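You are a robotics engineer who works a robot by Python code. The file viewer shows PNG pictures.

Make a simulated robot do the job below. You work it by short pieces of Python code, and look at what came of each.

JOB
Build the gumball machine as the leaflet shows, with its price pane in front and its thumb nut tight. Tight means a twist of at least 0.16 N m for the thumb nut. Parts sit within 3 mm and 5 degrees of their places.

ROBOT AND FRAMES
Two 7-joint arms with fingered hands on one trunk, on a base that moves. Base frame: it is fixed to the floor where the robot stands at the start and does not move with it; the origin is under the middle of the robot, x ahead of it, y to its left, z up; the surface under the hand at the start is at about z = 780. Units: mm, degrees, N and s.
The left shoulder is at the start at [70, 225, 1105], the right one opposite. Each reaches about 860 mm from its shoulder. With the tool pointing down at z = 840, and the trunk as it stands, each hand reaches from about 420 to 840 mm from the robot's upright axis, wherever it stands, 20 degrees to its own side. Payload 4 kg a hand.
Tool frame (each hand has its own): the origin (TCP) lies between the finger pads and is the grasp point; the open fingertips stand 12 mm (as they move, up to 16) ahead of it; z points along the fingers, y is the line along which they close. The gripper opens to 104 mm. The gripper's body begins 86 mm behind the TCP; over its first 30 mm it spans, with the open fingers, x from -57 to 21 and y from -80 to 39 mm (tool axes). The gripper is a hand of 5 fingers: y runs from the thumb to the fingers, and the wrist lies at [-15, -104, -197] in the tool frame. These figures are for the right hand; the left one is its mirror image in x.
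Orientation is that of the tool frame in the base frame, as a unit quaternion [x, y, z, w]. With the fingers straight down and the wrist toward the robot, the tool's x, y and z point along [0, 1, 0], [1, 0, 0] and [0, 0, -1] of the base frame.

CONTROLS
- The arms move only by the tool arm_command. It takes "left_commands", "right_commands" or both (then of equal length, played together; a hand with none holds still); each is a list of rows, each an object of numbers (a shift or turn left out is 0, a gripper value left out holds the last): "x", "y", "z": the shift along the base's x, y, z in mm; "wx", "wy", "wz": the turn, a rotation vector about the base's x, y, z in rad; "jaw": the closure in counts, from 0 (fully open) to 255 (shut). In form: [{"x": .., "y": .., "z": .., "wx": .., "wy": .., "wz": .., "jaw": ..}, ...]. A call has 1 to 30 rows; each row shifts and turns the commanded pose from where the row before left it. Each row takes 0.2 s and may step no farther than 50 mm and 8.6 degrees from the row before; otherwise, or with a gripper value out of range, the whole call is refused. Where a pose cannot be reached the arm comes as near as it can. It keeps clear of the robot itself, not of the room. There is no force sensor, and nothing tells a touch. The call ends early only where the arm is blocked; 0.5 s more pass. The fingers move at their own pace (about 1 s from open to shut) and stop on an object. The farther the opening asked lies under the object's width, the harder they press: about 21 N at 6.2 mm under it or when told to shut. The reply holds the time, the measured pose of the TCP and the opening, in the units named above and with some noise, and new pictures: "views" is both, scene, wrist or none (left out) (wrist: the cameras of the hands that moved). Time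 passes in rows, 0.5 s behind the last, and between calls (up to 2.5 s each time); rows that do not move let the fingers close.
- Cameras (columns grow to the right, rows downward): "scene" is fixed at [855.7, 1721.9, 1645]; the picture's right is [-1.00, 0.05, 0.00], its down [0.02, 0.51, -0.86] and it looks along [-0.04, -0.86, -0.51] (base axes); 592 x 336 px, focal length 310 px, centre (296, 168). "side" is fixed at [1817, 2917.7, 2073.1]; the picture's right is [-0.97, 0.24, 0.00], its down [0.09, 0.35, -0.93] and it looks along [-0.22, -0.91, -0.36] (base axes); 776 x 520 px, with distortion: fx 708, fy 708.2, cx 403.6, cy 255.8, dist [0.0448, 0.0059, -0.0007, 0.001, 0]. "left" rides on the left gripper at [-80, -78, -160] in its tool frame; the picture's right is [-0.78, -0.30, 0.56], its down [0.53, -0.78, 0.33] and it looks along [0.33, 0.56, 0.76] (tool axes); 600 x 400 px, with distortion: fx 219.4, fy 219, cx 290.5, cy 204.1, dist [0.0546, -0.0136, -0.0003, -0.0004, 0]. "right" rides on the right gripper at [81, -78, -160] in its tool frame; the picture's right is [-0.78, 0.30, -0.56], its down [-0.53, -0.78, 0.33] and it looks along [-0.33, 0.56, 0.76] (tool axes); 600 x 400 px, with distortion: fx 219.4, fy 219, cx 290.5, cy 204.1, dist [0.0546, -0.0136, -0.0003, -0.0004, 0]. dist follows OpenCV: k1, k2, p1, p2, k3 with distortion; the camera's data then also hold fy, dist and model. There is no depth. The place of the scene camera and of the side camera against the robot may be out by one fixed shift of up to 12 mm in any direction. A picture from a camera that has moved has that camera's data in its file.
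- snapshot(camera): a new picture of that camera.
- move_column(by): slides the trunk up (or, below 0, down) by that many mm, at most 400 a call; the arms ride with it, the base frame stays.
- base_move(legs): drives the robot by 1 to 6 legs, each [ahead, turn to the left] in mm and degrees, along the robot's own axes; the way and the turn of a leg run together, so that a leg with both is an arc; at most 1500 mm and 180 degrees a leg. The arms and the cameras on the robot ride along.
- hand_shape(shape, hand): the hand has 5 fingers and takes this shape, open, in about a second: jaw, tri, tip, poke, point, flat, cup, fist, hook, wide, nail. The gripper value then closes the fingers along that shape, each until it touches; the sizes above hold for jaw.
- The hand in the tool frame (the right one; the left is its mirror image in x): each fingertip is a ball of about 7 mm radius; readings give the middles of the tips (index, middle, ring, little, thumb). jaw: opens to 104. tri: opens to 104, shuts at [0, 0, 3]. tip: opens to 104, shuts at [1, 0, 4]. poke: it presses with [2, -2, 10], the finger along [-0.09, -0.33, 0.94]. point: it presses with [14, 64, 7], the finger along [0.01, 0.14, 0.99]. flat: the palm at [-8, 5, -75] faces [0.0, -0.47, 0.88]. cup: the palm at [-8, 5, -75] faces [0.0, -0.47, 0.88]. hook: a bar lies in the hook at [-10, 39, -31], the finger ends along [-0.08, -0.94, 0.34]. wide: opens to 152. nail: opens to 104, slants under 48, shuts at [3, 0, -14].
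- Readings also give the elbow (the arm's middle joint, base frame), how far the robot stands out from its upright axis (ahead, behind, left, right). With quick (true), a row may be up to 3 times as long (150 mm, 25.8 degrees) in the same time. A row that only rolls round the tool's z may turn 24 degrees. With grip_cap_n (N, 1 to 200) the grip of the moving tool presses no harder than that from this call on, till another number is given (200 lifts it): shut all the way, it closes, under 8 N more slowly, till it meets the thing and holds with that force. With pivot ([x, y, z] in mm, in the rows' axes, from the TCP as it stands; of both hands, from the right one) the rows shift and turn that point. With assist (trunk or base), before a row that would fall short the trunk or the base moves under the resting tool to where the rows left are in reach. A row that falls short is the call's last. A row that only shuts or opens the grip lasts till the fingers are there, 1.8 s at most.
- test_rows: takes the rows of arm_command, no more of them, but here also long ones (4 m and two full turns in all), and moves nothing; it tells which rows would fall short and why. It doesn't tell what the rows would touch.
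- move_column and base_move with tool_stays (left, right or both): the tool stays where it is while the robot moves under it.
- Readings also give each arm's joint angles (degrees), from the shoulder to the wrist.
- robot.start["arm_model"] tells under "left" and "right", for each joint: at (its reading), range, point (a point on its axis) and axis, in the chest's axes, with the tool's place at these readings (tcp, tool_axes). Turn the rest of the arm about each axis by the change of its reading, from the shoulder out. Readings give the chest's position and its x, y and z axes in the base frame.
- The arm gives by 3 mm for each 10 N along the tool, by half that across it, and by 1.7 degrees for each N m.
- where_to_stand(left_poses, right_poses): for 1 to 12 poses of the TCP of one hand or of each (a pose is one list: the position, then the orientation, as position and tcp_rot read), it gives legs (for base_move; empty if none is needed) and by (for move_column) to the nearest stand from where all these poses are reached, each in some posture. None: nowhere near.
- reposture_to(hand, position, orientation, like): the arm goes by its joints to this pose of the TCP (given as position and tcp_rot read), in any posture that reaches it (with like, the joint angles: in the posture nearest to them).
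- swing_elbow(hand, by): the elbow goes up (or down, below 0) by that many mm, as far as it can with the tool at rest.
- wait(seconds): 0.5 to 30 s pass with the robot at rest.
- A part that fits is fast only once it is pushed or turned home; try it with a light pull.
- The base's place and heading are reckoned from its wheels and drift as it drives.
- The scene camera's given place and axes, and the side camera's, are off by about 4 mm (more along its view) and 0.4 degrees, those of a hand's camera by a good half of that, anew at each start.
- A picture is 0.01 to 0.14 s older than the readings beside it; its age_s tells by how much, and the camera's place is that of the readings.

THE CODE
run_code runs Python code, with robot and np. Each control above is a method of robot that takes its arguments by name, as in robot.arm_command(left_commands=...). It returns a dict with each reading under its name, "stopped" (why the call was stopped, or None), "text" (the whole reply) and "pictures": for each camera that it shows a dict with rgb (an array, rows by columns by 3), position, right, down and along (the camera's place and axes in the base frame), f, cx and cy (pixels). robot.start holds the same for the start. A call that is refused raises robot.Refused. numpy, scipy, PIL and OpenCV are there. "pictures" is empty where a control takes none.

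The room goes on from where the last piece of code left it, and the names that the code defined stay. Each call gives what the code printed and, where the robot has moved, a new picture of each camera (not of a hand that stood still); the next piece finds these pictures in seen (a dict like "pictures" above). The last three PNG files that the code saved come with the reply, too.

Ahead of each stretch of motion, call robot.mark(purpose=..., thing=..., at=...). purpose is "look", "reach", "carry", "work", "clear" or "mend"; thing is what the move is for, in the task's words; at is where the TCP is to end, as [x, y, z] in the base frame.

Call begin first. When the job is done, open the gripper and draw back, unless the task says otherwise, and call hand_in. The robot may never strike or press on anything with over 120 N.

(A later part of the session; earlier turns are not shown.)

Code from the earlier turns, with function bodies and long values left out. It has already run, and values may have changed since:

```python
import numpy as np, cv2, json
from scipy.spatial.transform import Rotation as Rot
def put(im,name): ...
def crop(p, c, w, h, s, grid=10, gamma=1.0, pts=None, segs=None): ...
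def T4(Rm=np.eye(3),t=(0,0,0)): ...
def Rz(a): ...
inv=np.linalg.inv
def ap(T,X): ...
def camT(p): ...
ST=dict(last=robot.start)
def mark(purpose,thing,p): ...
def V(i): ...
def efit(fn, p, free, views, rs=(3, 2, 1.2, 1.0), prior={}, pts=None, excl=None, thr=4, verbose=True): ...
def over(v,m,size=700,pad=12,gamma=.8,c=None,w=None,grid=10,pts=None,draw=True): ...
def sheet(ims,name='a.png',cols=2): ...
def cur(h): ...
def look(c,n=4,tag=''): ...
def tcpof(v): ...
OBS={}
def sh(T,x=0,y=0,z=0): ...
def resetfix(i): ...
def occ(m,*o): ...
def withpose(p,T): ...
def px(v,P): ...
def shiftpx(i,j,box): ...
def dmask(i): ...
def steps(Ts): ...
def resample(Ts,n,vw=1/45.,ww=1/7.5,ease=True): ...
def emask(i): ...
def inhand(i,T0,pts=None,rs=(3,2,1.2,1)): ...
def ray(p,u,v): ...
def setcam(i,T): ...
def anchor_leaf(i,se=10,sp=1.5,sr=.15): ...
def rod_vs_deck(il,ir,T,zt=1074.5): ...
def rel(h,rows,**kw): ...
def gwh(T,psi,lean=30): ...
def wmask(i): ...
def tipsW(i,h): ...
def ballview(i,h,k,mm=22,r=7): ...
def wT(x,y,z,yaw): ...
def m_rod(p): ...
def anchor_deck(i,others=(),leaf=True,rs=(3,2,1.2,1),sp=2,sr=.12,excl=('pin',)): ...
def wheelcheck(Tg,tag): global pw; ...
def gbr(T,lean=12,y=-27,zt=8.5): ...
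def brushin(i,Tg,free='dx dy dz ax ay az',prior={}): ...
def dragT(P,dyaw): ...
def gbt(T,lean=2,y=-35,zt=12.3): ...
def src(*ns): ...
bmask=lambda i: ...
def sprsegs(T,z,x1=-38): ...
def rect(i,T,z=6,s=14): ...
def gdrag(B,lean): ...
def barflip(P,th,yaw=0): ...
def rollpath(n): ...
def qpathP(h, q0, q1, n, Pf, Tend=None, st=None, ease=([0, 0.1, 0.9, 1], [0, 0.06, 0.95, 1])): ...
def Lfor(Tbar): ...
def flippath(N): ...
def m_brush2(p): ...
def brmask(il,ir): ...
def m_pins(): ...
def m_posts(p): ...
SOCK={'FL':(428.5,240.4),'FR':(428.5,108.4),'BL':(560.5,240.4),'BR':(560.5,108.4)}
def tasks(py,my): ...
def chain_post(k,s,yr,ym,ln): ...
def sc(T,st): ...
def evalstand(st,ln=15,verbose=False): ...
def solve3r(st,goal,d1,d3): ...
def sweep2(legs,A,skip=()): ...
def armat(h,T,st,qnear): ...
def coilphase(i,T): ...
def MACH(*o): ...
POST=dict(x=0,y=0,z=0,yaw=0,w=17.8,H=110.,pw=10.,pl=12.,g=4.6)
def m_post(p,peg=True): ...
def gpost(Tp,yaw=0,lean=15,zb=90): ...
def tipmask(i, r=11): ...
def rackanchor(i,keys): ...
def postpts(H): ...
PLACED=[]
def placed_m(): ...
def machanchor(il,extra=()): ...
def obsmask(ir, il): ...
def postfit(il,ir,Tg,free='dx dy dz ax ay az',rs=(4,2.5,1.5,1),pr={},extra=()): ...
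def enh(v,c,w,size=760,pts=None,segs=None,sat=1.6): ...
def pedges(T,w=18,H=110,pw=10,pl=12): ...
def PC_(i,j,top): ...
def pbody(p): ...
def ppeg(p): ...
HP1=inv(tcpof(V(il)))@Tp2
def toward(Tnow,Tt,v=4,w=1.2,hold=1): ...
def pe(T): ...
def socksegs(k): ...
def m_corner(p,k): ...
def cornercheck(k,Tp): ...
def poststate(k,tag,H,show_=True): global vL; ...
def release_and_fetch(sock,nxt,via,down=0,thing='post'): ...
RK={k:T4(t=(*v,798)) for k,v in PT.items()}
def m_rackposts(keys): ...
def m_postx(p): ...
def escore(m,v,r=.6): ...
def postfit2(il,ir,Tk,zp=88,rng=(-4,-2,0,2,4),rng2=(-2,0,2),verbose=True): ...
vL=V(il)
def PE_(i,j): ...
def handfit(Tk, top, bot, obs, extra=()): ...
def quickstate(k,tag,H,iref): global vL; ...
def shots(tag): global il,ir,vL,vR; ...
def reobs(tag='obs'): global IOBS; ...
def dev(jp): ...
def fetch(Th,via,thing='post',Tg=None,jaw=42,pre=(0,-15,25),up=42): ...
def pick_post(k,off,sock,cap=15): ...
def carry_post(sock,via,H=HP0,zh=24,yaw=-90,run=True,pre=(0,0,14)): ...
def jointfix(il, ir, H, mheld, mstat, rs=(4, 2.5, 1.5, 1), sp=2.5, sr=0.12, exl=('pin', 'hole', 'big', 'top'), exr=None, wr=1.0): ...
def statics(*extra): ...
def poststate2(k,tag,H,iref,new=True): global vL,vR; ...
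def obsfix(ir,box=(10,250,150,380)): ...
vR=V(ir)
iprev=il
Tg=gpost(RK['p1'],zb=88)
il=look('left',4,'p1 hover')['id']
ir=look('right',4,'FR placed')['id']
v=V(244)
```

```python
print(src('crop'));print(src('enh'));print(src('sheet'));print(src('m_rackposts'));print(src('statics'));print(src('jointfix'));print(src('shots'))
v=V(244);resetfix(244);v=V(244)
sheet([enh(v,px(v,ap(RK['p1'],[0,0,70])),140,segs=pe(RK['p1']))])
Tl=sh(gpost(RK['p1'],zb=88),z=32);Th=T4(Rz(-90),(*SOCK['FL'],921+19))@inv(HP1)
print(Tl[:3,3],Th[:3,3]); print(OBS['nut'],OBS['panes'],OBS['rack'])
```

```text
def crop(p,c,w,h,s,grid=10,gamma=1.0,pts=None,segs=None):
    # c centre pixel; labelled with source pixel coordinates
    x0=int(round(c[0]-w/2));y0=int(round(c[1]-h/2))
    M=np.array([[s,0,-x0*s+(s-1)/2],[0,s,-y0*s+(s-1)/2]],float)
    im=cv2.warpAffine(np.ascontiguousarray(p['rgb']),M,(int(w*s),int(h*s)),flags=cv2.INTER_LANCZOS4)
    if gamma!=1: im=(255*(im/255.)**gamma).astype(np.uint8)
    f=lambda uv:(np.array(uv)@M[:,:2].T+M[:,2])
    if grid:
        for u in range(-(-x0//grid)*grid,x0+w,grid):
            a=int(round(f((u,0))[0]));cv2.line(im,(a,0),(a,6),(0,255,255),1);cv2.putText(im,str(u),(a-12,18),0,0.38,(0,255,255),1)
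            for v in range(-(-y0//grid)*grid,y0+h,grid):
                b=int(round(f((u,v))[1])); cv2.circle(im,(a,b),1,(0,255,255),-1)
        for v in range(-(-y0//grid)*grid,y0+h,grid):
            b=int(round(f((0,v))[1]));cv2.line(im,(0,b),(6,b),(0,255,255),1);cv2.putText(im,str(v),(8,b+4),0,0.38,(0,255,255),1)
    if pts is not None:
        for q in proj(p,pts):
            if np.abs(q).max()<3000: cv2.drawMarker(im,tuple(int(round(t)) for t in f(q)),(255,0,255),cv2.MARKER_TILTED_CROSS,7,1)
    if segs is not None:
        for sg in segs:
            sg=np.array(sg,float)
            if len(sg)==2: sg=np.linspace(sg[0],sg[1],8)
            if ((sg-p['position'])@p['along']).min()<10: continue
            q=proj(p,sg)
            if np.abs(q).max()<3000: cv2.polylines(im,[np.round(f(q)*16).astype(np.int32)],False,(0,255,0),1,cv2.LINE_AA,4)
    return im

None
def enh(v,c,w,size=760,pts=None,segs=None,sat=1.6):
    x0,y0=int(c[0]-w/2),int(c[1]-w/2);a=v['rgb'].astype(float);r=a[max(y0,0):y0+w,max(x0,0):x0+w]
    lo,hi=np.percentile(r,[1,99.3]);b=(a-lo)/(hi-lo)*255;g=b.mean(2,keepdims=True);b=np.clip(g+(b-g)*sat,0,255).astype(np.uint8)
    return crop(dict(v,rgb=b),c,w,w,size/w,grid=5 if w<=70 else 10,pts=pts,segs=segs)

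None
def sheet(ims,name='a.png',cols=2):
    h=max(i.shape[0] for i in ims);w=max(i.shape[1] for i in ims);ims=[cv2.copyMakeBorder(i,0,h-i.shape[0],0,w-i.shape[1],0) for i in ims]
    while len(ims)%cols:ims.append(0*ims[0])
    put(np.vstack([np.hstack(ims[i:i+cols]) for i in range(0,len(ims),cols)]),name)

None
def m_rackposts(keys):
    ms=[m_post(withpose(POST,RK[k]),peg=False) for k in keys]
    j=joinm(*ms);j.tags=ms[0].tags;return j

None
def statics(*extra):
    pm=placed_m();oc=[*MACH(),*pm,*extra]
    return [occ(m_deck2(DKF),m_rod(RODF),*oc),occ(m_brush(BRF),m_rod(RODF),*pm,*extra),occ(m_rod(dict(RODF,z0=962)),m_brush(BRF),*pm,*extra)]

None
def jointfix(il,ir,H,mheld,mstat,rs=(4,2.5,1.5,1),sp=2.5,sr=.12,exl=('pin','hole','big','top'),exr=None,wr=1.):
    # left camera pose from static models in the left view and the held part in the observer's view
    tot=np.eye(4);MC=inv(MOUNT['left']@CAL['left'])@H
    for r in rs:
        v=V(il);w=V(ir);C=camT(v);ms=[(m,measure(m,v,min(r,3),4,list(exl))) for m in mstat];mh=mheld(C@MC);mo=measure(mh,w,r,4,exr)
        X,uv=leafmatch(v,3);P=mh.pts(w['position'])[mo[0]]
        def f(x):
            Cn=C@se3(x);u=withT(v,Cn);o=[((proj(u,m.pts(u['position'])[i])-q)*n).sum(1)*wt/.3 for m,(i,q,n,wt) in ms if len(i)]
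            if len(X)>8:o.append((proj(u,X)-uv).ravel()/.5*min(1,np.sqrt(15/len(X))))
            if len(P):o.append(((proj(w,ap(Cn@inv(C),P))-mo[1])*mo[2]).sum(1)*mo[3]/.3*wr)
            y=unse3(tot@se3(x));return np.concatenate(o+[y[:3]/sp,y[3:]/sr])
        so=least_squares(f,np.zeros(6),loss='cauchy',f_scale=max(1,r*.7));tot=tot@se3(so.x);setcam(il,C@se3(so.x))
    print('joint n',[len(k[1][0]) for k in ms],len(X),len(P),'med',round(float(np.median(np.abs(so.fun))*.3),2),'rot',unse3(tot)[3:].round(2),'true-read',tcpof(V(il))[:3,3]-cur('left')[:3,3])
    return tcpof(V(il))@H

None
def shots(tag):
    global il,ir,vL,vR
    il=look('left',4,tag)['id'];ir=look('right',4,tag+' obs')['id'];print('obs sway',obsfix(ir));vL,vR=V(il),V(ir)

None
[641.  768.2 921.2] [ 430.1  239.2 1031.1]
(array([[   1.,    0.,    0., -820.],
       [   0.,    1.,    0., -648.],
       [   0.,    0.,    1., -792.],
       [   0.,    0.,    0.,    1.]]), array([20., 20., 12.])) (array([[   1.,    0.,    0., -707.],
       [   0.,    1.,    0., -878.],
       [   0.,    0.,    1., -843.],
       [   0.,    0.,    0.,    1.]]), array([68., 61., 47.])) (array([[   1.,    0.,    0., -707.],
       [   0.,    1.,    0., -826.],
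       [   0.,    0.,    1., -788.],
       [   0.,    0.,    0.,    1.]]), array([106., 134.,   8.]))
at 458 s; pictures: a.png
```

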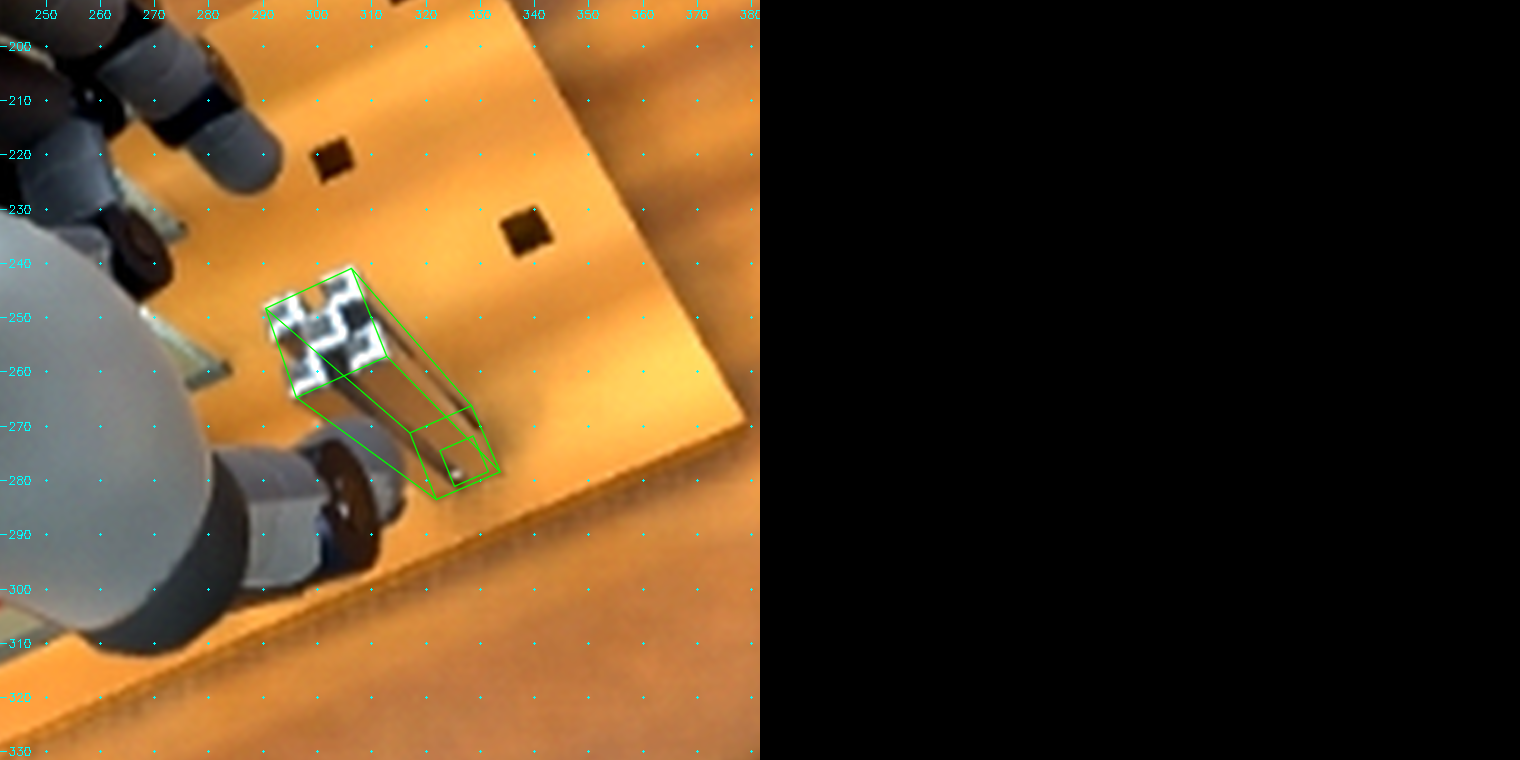

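```python
v=pick_post('p1',np.array([0,.3,0]),'FL')
print(v['id']); print('vs HP1 ref',shiftpx(199,v['id'],(276,226,298,250)))
sheet([enh(V(198),(304,250),70),enh(v,(304,250),70)])
print(ST['last']['text'][:900])
```

```text
left W [639.5 767.7 890.1] ypr [  0.2  -0.1 -14.9] w 16.3 q [-31.9, 33.1, 56.2, 104.4, 59.7, -68.3, 3.3] elbow [ 231.5  814.7 1005.4]
   tips [[-0.9, 12.3, 2.9], [8.9, -2.8, -51.1], [24.5, -6.3, -60.4], [36.0, -8.0, -65.8], [0.1, -13.9, 2.4]]
left W [640.  767.7 922.1] ypr [  0.2  -0.1 -15. ] w 15.6 q [-32.6, 35.2, 59.2, 107.0, 61.1, -72.1, 6.0] elbow [ 242.1  822.  1014.5]
[[-0.9, 12.3, 2.9], [7.8, -1.8, -58.7], [24.8, -5.2, -65.4], [36.8, -5.1, -70.3], [0.1, -13.9, 2.4]]
view 246 left p1 lifted
vs first [0.07, -1.0, -0.69]
246
vs HP1 ref [0.69, -0.81, -1.38]
time_s: 462.7
left_position: [355.5, 937.5, 920.7]
left_tcp_rot: [0.57, 0.811, -0.075, 0.107]
left_gripper_width: 15.6
left_shape: tip
left_fingertips: [[-0.9, 12.3, 2.9], [7.8, -1.8, -58.7], [24.8, -5.2, -65.4], [36.8, -5.1, -70.3], [0.1, -13.9, 2.4]]
left_joint angles: [-32.6, 35.2, 59.2, 107.0, 61.1, -72.1, 6.0]
left_elbow: [-37.7, 854.9, 1014.5]
right_position: [390.6, 154.9, 978.3]
right_tcp_rot: [0.502, 0.757, 0.41, 0.08]
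right_gripper_width: 30.4
right_shape: tri
right_fingertips: [[8.0, 20.9, 4.5], [-9.6, 22.7, 3.9], [-25.0, -6.5, -54.8], [-35.8, -8.0, -62.0], [-1.0, -23.1, 3.1]]
right_joint angles: [15.6, 59.2, -38.7, 112.3, -34.7, 6.5, 105.8]
right_elbow: [-64.2, -97.5, 1069.9]
left joints allow a turn about the tool's z of: [170.0, -150.0]
trunk travel left (down, up): [-734.0, 206.0]
robot x, y, heading: [-77.6, 420.3, -13.2]
stands out: [558.0, 270.0, 684.0, 582.0]
chest pos
at 463 s; pictures: scene, left, side, a.png
```

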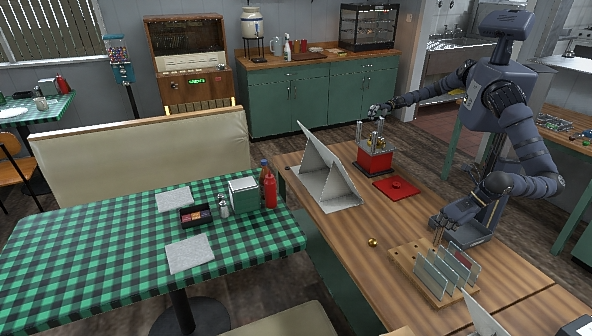

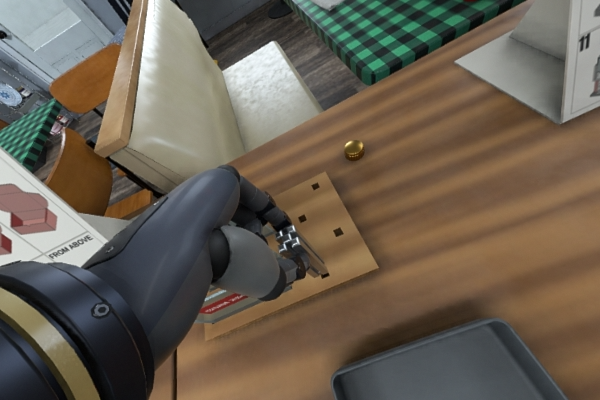

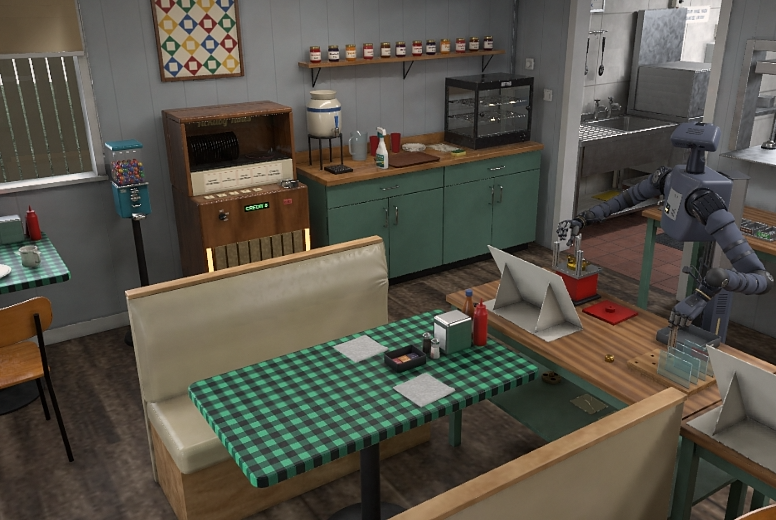

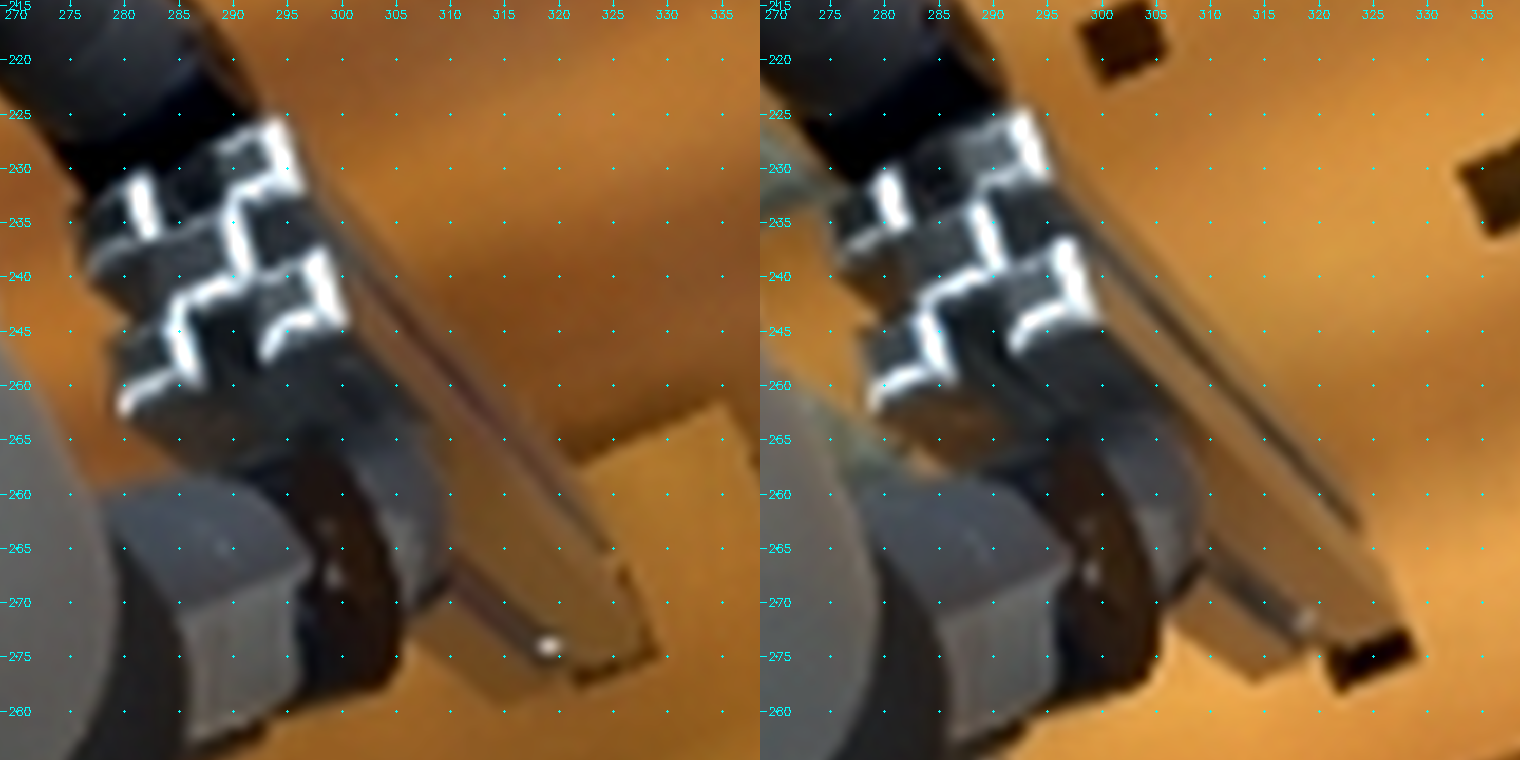

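```python
via=[(.1,(622,735,975),30),(.45,(540,560,1040),42),(.88,(452,345,1062),42)]
try:
    Th=carry_post('FL',via,H=HP1,zh=19,run=False,pre=(4,20,18))
except AssertionError as e: print('fail')
```

```text
left every row is in reach
hand [52, 59, 78, 105, 132, 162, 196, 230, 241, 255, 246, 213, 179, 145, 119, 100, 85, 76, 64, 55, 49, 44, 42]
held [22, 28, 46, 68, 85, 94, 97, 106, 127, 153, 156, 152, 142, 132, 103, 80, 61, 41, 26, 18, 12, 8, 6]
mutual 146
at 463 s; pictures: scene, side
```

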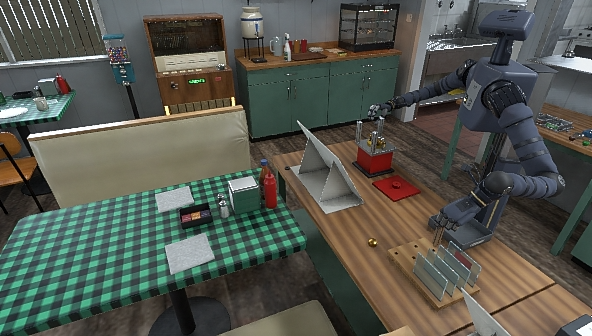

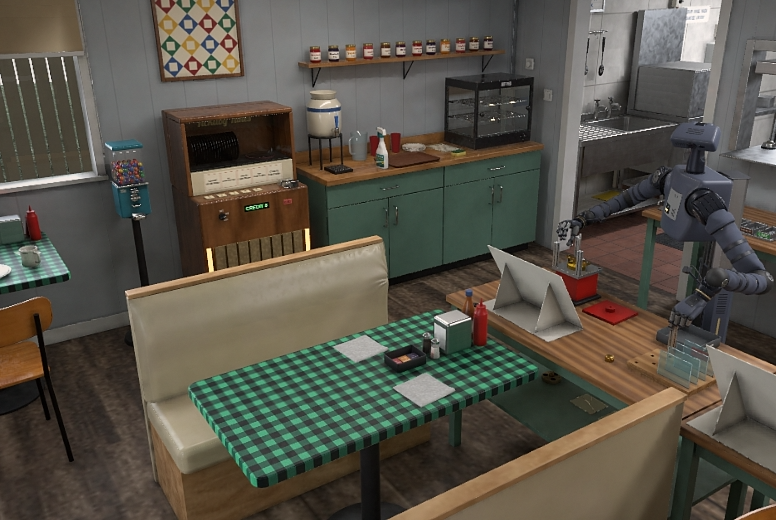

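```python
Th=carry_post('FL',via,H=HP1,zh=19,run=True,pre=(4,20,18))
T=poststate2('FL','FL hover',HP1,199)
```

```text
left every row is in reach
hand [52, 59, 78, 105, 132, 162, 196, 230, 241, 255, 246, 213, 179, 145, 119, 100, 85, 76, 64, 55, 49, 44, 42]
held [22, 28, 46, 68, 85, 94, 97, 106, 127, 153, 156, 152, 142, 132, 103, 80, 61, 41, 26, 18, 12, 8, 6]
mutual 146
left W [ 429.1  238.8 1028.9] ypr [-89.8   2.2 -15.1] w 15.4 q [46.5, 36.2, -42.5, 122.7, 73.7, -80.2, 15.2] elbow [ 514.5  618.5 1058.6]
   err [-1.  -0.4 -2.1] [-0.3  0.2  0.1] rows 24
[]
view 247 left FL hover
view 248 right FL hover obs
obs sway (0.04, 0.69, -1.0)
joint n [22, 7, 0] 31 37 med 0.16 rot [ 0.1  0.2 -0. ] true-read [2.8 1.1 1.5]
dx=1.67(0.15) dy=0.01(0.11)
   n/medres: [(247, 26, 0.06)]
in hand top [0.29, -1.5, -1.25] ypr [-90.1  -0.3  -0.4] tip - socket [1.  0.  6.4]
at 468 s; pictures: scene, left, side, a.png
```

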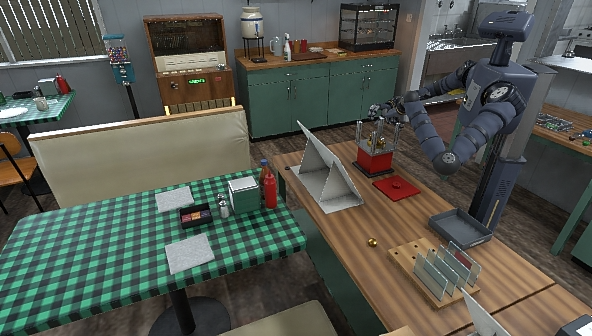

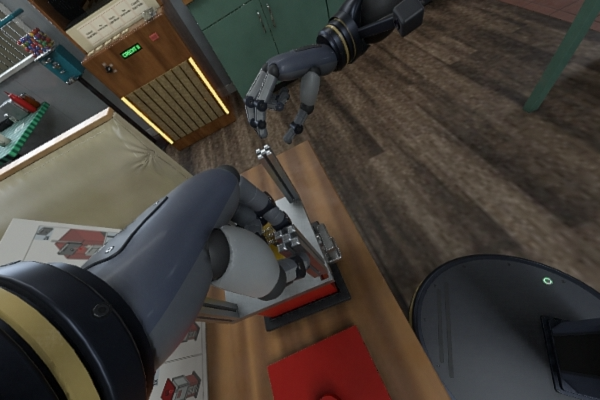

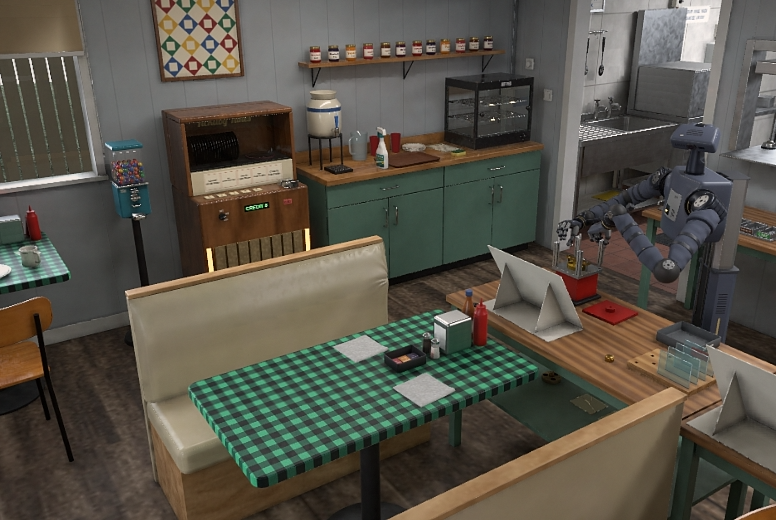

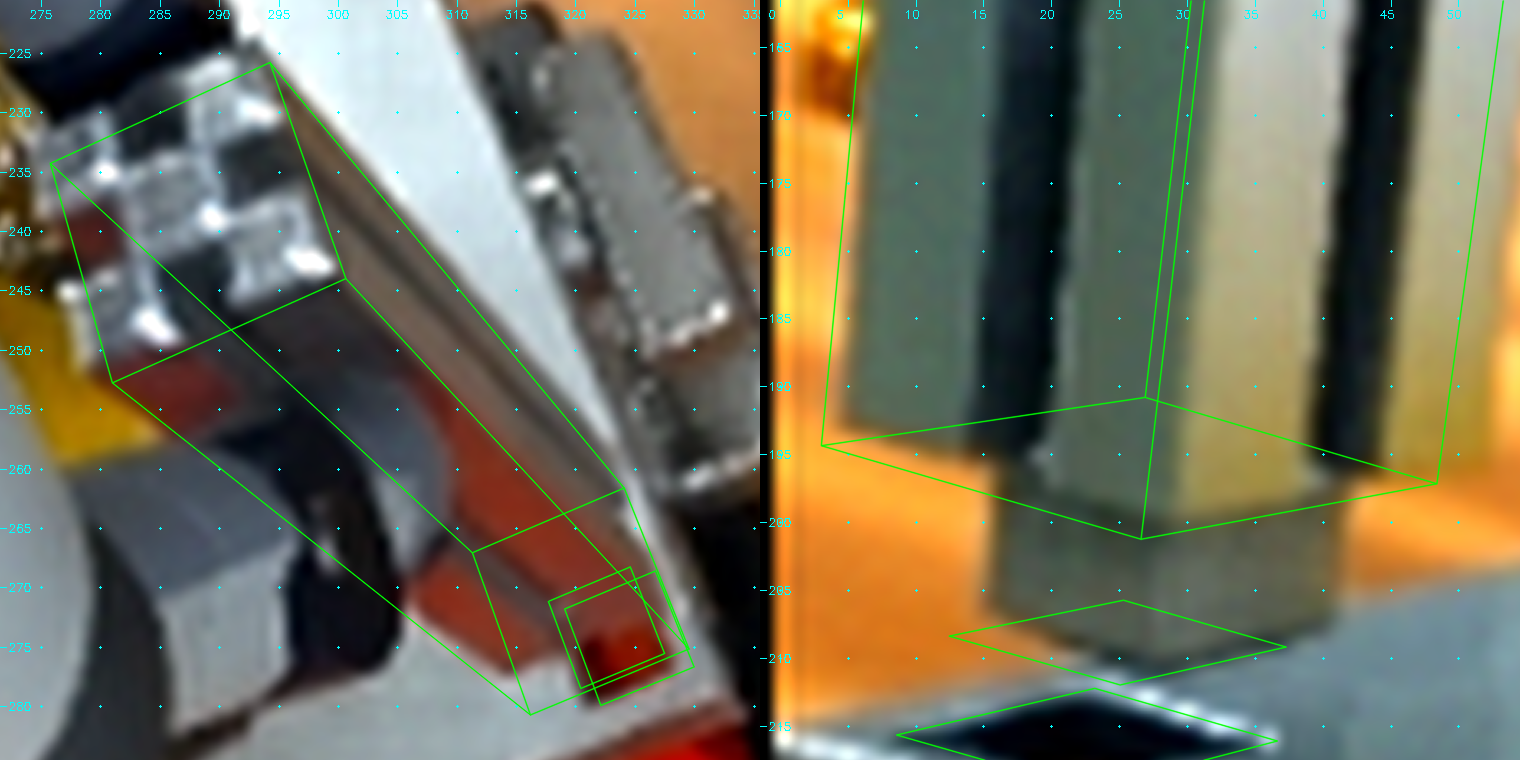

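```python
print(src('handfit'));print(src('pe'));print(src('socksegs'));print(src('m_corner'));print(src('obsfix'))
sheet([enh(vL,(316,270),36),enh(vR,(30,200),60),enh(vR,(40,60),100),enh(vR,(60,190),120)])
```

```text
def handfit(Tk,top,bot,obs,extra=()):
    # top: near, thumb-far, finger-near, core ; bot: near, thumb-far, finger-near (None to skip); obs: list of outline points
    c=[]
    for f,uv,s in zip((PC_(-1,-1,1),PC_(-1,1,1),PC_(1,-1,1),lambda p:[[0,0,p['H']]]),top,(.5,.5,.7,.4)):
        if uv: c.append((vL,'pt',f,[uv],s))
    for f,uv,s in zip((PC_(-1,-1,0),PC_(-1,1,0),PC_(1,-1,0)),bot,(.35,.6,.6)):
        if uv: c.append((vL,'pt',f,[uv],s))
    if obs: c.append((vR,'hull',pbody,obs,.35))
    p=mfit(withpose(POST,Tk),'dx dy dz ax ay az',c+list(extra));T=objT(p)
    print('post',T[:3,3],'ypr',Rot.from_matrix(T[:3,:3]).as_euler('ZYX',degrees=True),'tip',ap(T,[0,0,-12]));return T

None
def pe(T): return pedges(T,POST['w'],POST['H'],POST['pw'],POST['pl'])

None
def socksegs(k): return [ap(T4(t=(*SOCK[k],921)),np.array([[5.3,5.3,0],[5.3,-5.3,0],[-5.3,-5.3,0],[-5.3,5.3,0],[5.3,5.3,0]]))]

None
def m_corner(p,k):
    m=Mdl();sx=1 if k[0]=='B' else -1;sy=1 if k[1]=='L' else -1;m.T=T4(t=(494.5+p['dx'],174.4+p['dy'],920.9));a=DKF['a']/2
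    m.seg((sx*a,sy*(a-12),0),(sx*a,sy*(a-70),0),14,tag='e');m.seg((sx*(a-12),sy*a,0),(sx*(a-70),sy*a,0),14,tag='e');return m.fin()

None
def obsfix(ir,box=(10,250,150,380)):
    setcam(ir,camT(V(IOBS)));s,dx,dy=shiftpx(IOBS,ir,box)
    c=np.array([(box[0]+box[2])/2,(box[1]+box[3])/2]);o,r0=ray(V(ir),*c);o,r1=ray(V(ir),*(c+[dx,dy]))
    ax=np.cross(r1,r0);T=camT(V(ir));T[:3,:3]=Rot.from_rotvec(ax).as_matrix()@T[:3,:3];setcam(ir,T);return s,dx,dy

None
at 468 s; pictures: a.png
```

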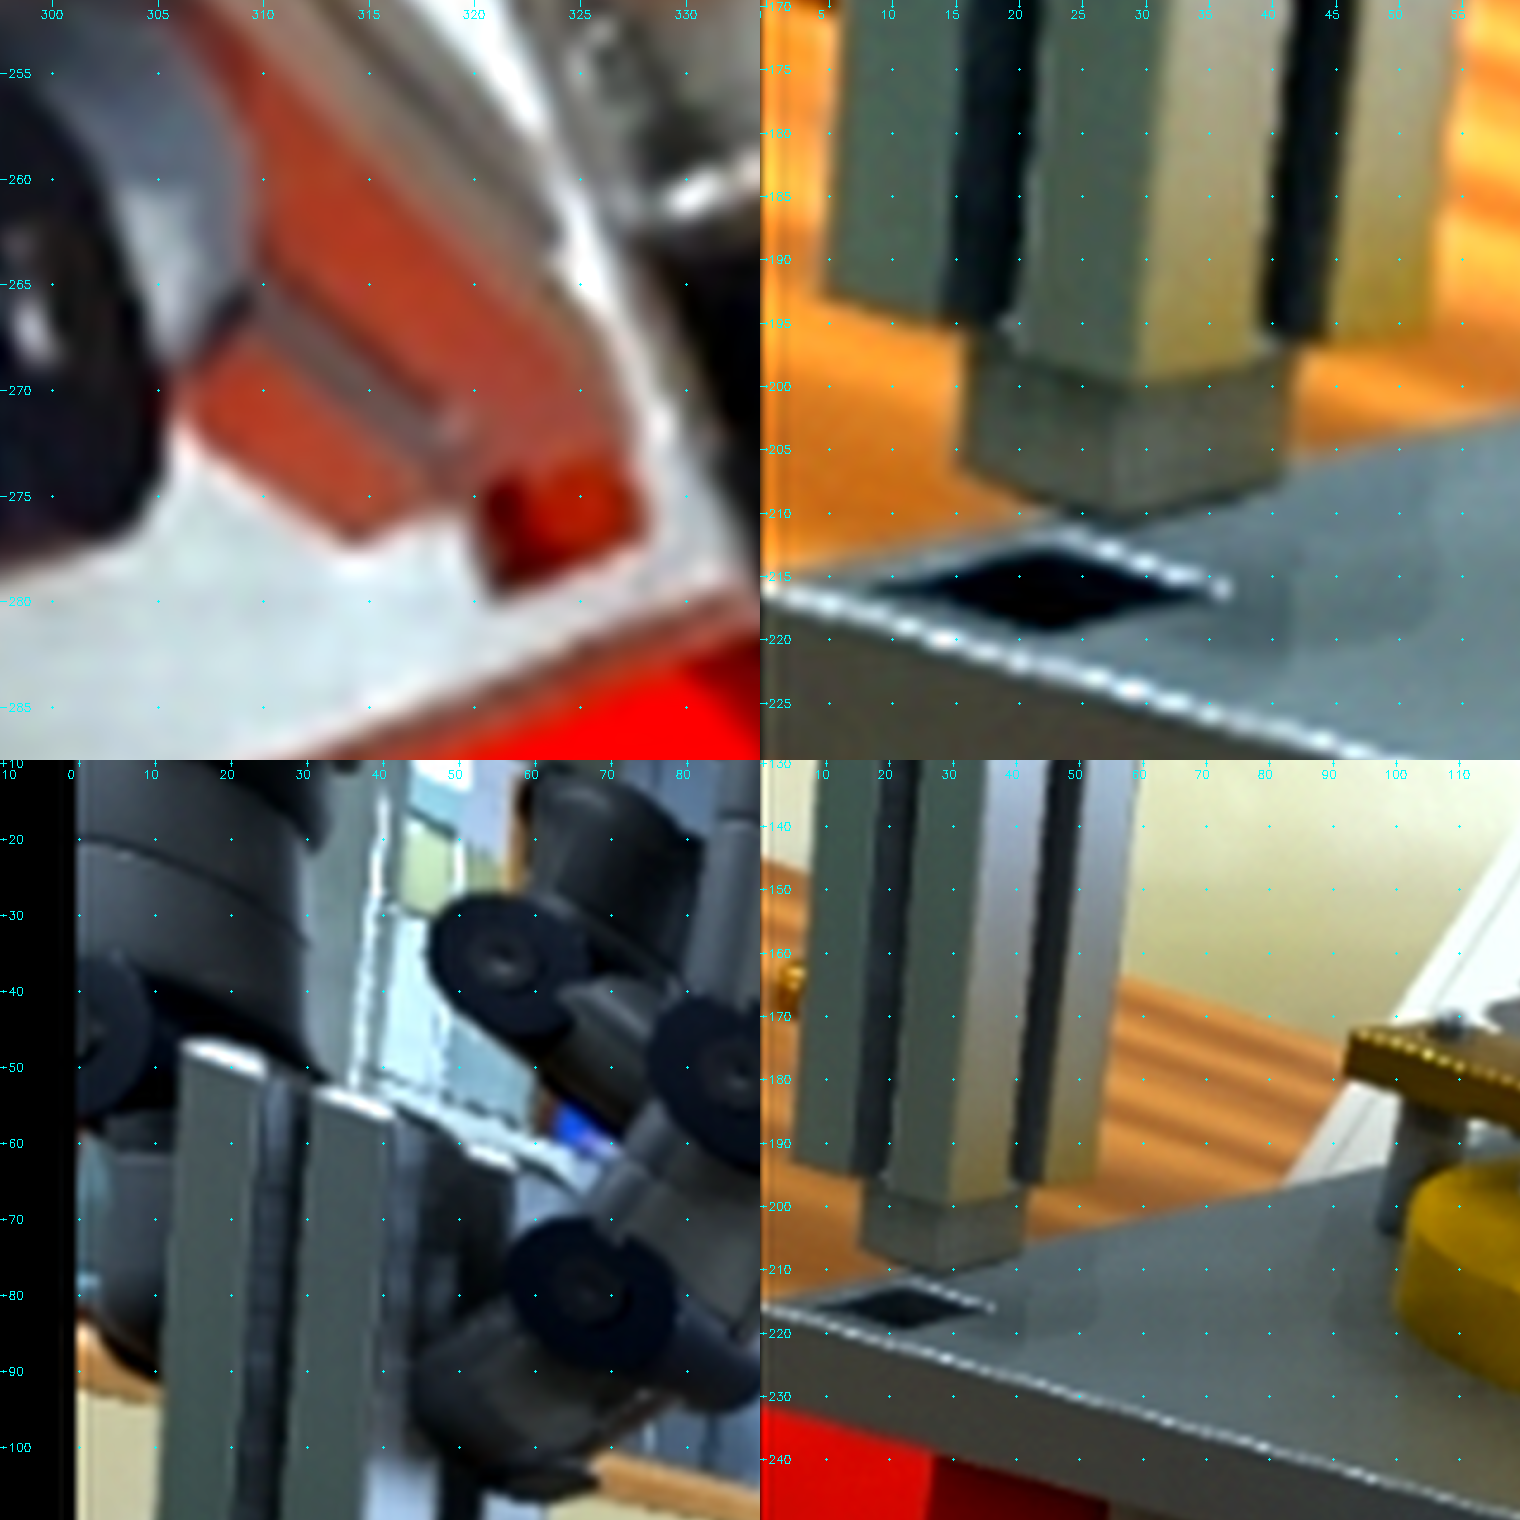

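```python
C=camT(V(il));C[:3,3]+=[-1.67,0,0];setcam(il,C);vL=V(il)
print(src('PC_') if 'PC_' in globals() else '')
pegc=lambda sx,sy:(lambda p:[[sx*p['pw']/2,sy*p['pw']/2,-p['pl']]])
Tk=T4(Rz(-90),ap(T,[0,0,0]))
for sx in(-1,1):
  for sy in(-1,1): print(sx,sy,px(vL,ap(Tk,[8.5*sx,8.5*sy,108])),px(vL,ap(Tk,[8.5*sx,8.5*sy,0])),px(vR,ap(Tk,[8.5*sx,8.5*sy,0])),px(vR,ap(Tk,[8.5*sx,8.5*sy,108])))
sheet([enh(vL,(288,238),36),enh(vL,(316,270),36,segs=socksegs('FL'))])
```

```text
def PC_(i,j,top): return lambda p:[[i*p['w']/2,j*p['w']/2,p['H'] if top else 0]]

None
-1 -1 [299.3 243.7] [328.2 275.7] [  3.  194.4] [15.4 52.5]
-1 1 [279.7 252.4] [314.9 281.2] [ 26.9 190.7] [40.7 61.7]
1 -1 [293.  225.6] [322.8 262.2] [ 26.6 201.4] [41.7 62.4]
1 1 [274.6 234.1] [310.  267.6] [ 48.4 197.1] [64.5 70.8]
at 468 s; pictures: a.png
```

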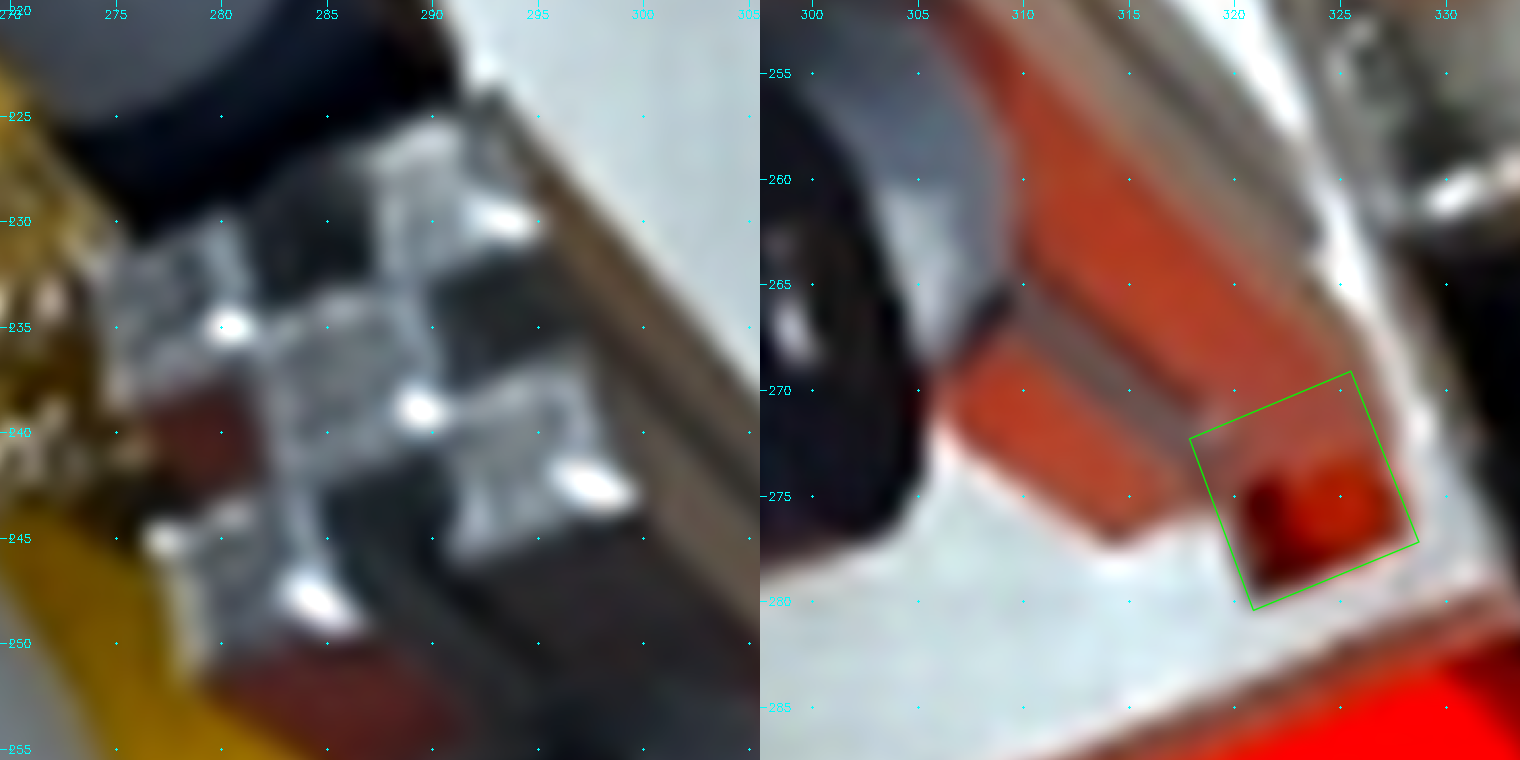

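```python
ex=[(vR,'pt',PC_(-1,-1,0),[(4.6,193.0)],.5),(vR,'pt',PC_(1,-1,0),[(29.5,199.6)],.5),(vR,'pt',PC_(1,1,0),[(52.5,196.0)],.7),
    (vR,'pt',PC_(-1,-1,1),[(13.8,46.5)],2),(vR,'pt',PC_(1,-1,1),[(41.5,56.3)],2)]
T=handfit(Tk,[(299.3,243.3),(278.5,252),(292.5,224),(286,237.6)],[(328.2,272.3),(314.3,277.5),None],None,extra=ex)
print(ap(T,[0,0,-12])-[*SOCK['FL'],921]); print((inv(tcpof(vL))@T).round(2)); print(inv(inv(tcpof(vL))@T).round(2),HP1.round(2))
sheet([enh(vL,(304,253),64,segs=pe(T)+socksegs('FL')),enh(vR,(40,130),190,segs=pe(T)+socksegs('FL'))])
```

```text
dx=-1.56(0.36) dy=-3.18(0.35) dz=2.78(0.29) ax=-1.96(0.24) ay=0.58(0.22) az=-0.40(1.13)
  res [-0.6, -0.5, 1.2, -0.4, 0.0, 0.6, -0.1, 0.5, -0.9, -0.6, 0.4, 0.2, 1.6, 0.1, -0.9, -0.2, -2.2, -0.6, 0.2, 0.8, -0.5, 0.5]
post [428.1 237.3 942.2] ypr [-90.4  -2.   -0.6] tip [427.9 236.9 930.2]
[-0.6 -3.5  9.2]
[[-0.   1.  -0.2 21.2]
 [ 1.   0.   0.  -0.8]
 [ 0.  -0.2 -1.  85.7]
 [ 0.   0.   0.   1. ]]
[[-0.   1.   0.   0.5]
 [ 1.   0.  -0.2  1.3]
 [-0.2  0.  -1.  88.3]
 [ 0.   0.   0.   1. ]] [[-0.   1.  -0.3 21.9]
 [ 1.   0.   0.  -4.1]
 [ 0.  -0.3 -1.  88.3]
 [ 0.   0.   0.   1. ]]
at 468 s; pictures: a.png
```

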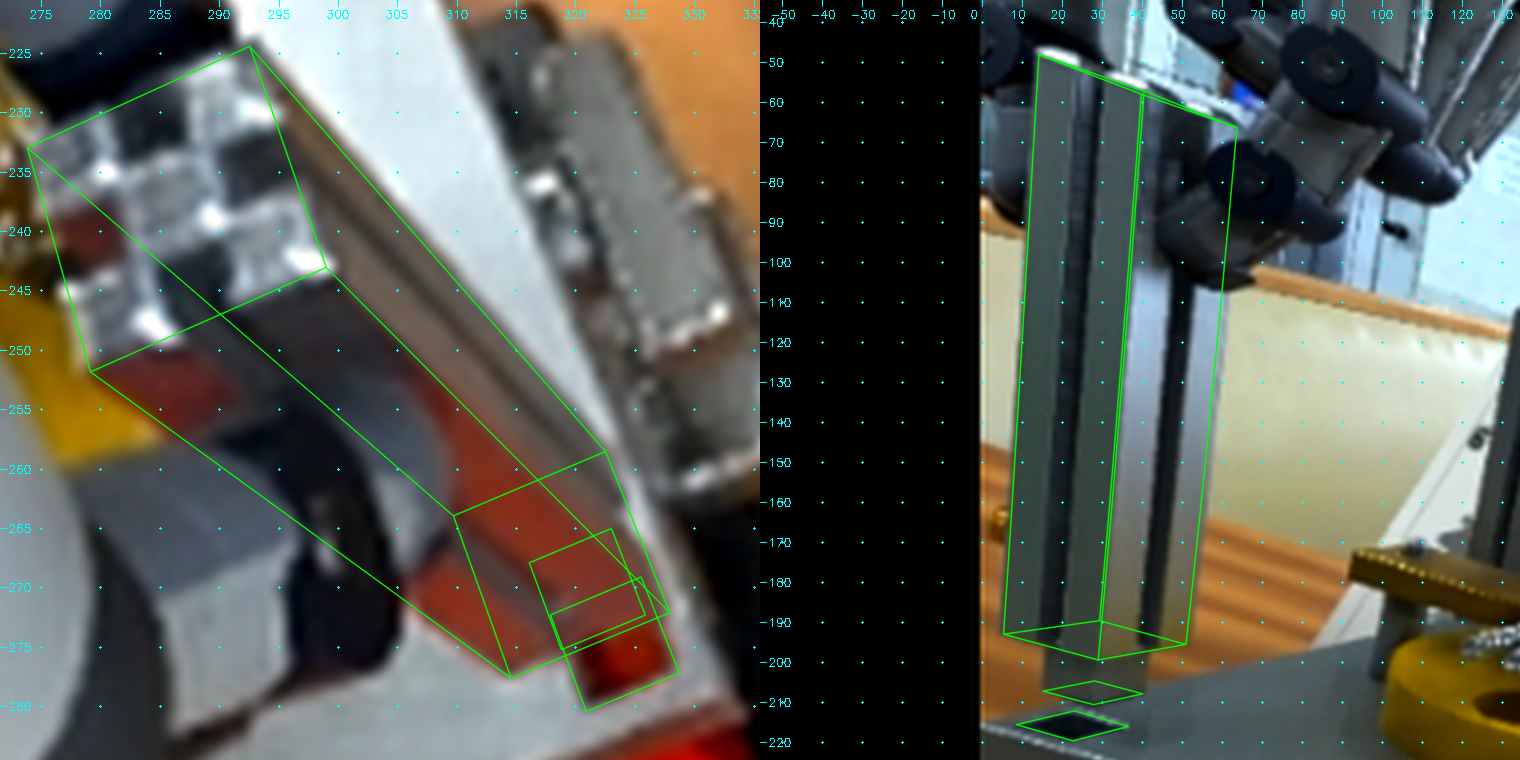

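```python
HP4=inv(tcpof(vL))@T;I4=il
toward(T,T4(Rz(-90),(*SOCK['FL'],921+14.5)),v=5,w=1.2,hold=2)
shots('FL low');machanchor(il,[m_post(withpose(POST,cur('left')@HP4))]);vL=V(il);T=tcpof(vL)@HP4
c=cornercheck('FL',T)
print('in hand',shiftpx(I4,il,(276,226,298,250)),shiftpx(I4,il,(310,256,322,270)),ap(T,[0,0,-12])-[*SOCK['FL'],921],Rot.from_matrix(T[:3,:3]).as_euler('ZYX',degrees=True))
sheet([enh(vL,(316,270),36,segs=pe(T)+socksegs('FL')),enh(vR,(28,205),56,segs=socksegs('FL'))])
```

```text
left W [ 429.3  239.1 1022.8] ypr [-88.8   0.1 -14.6] w 15.1 q [47.2, 35.6, -43.9, 122.3, 72.5, -81.5, 16.4] elbow [ 513.4  615.1 1055.7]
   err [0.6 0.2 0.6] [0.  0.1 0.1] rows 6
view 249 left FL low
view 250 right FL low obs
obs sway (0.04, 0.69, -0.94)
anchor 249 n [26, 3] 38 shift W [-2.93, 1.09, -1.17] rot [0.0, -0.31, 0.04] med 0.08
true-read [-2.   0.8 -0.8]
dx=-1.55(0.16) dy=0.26(0.12)
   n/medres: [(249, 24, 0.07)]
in hand [0.09, 0.19, -0.31] [0.07, 0.06, -0.38] [-1.8 -0.1  0.7] [-89.7  -0.    0.4]
at 469 s; pictures: scene, left, side, a.png
```

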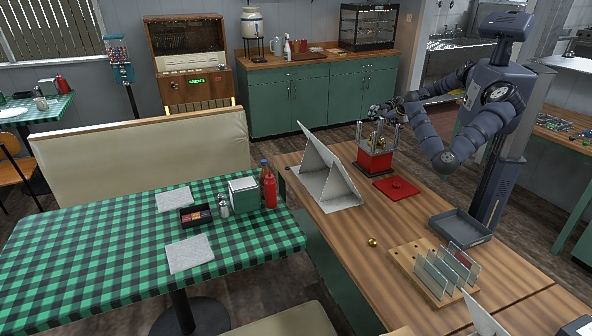

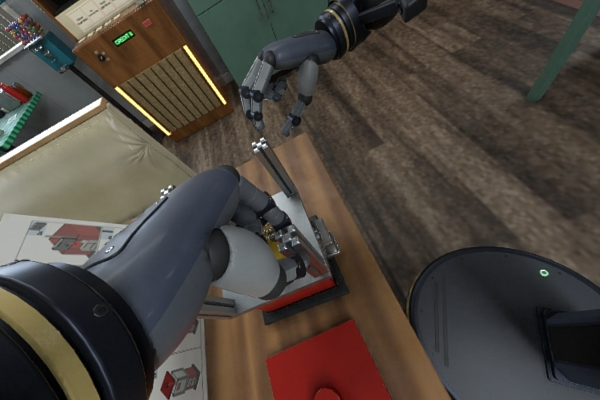

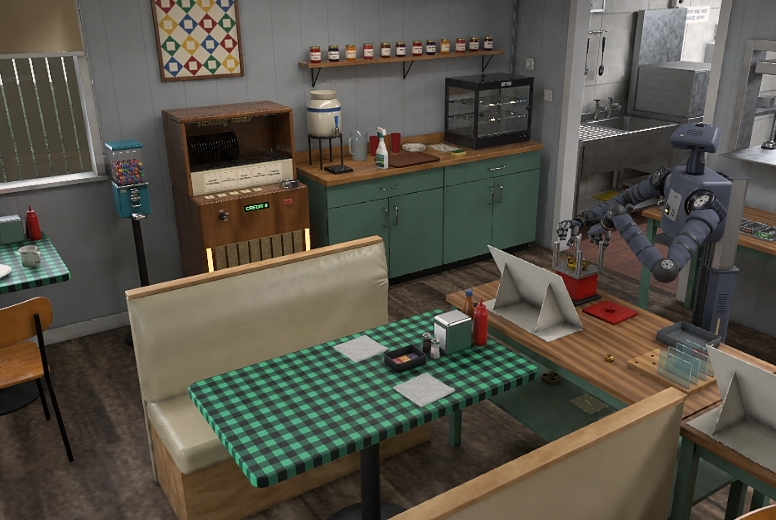

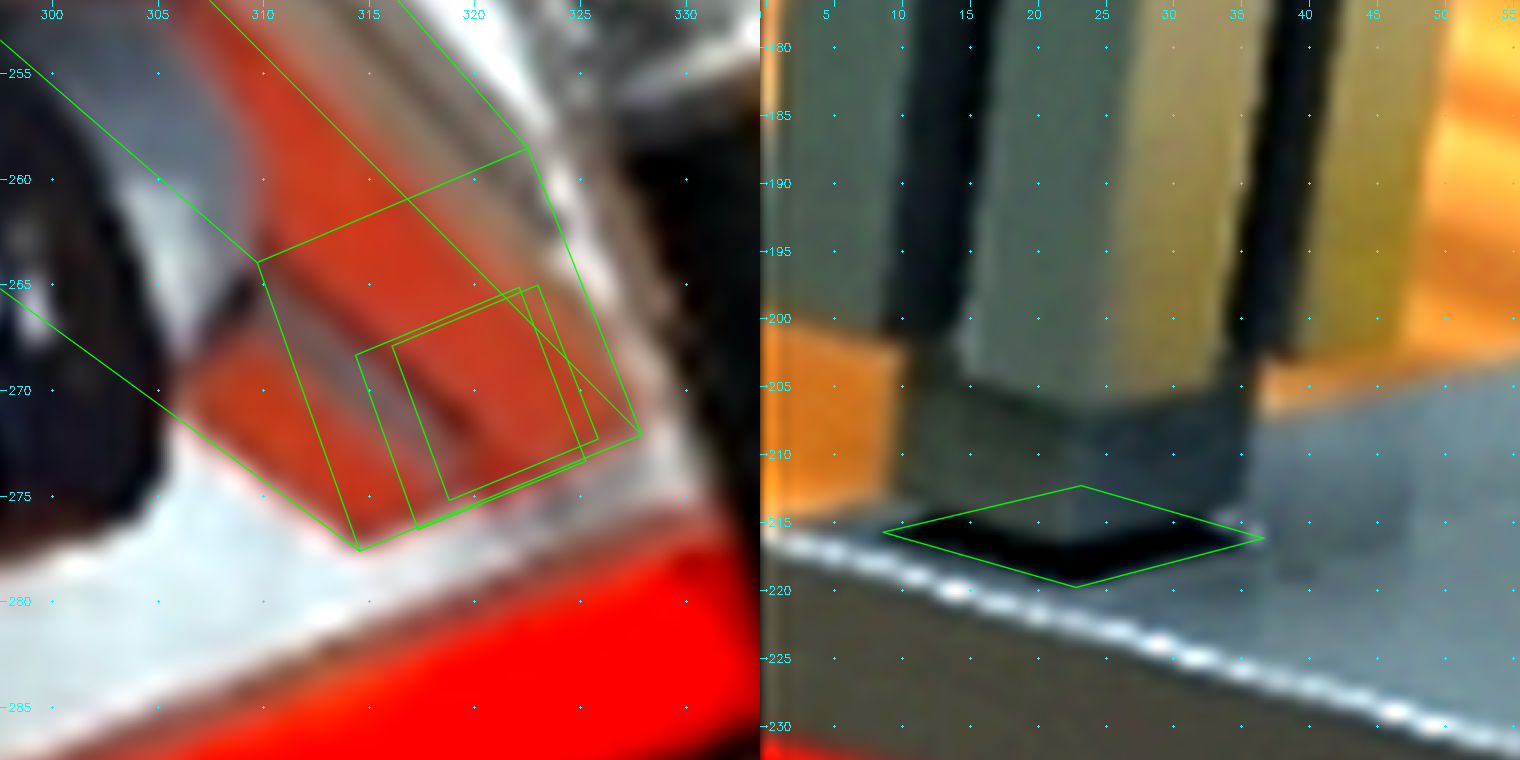

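```python
I5=il
rel('left',[(0.1,0.2,-2.5),(0,0,-2.5),(0,0,-2.2),(0,0,0)])
shots('FL in');print('in hand',shiftpx(I5,il,(276,226,298,250)),shiftpx(I5,il,(310,256,322,270)))
sheet([enh(vL,(304,253),64),enh(vR,(28,205),56,segs=socksegs('FL'))])
```

```text
left W [ 429.1  239.2 1016.4] ypr [-88.8   0.1 -14.6] w 15.1 q [46.3, 35.8, -44.2, 122.2, 71.9, -80.8, 15.8] elbow [ 512.4  618.8 1056.7]
view 251 left FL in
view 252 right FL in obs
obs sway (0.04, 0.69, -0.94)
in hand [0.05, 0.19, -0.12] [0.11, -0.12, 0.62]
at 470 s; pictures: scene, left, side, a.png
```

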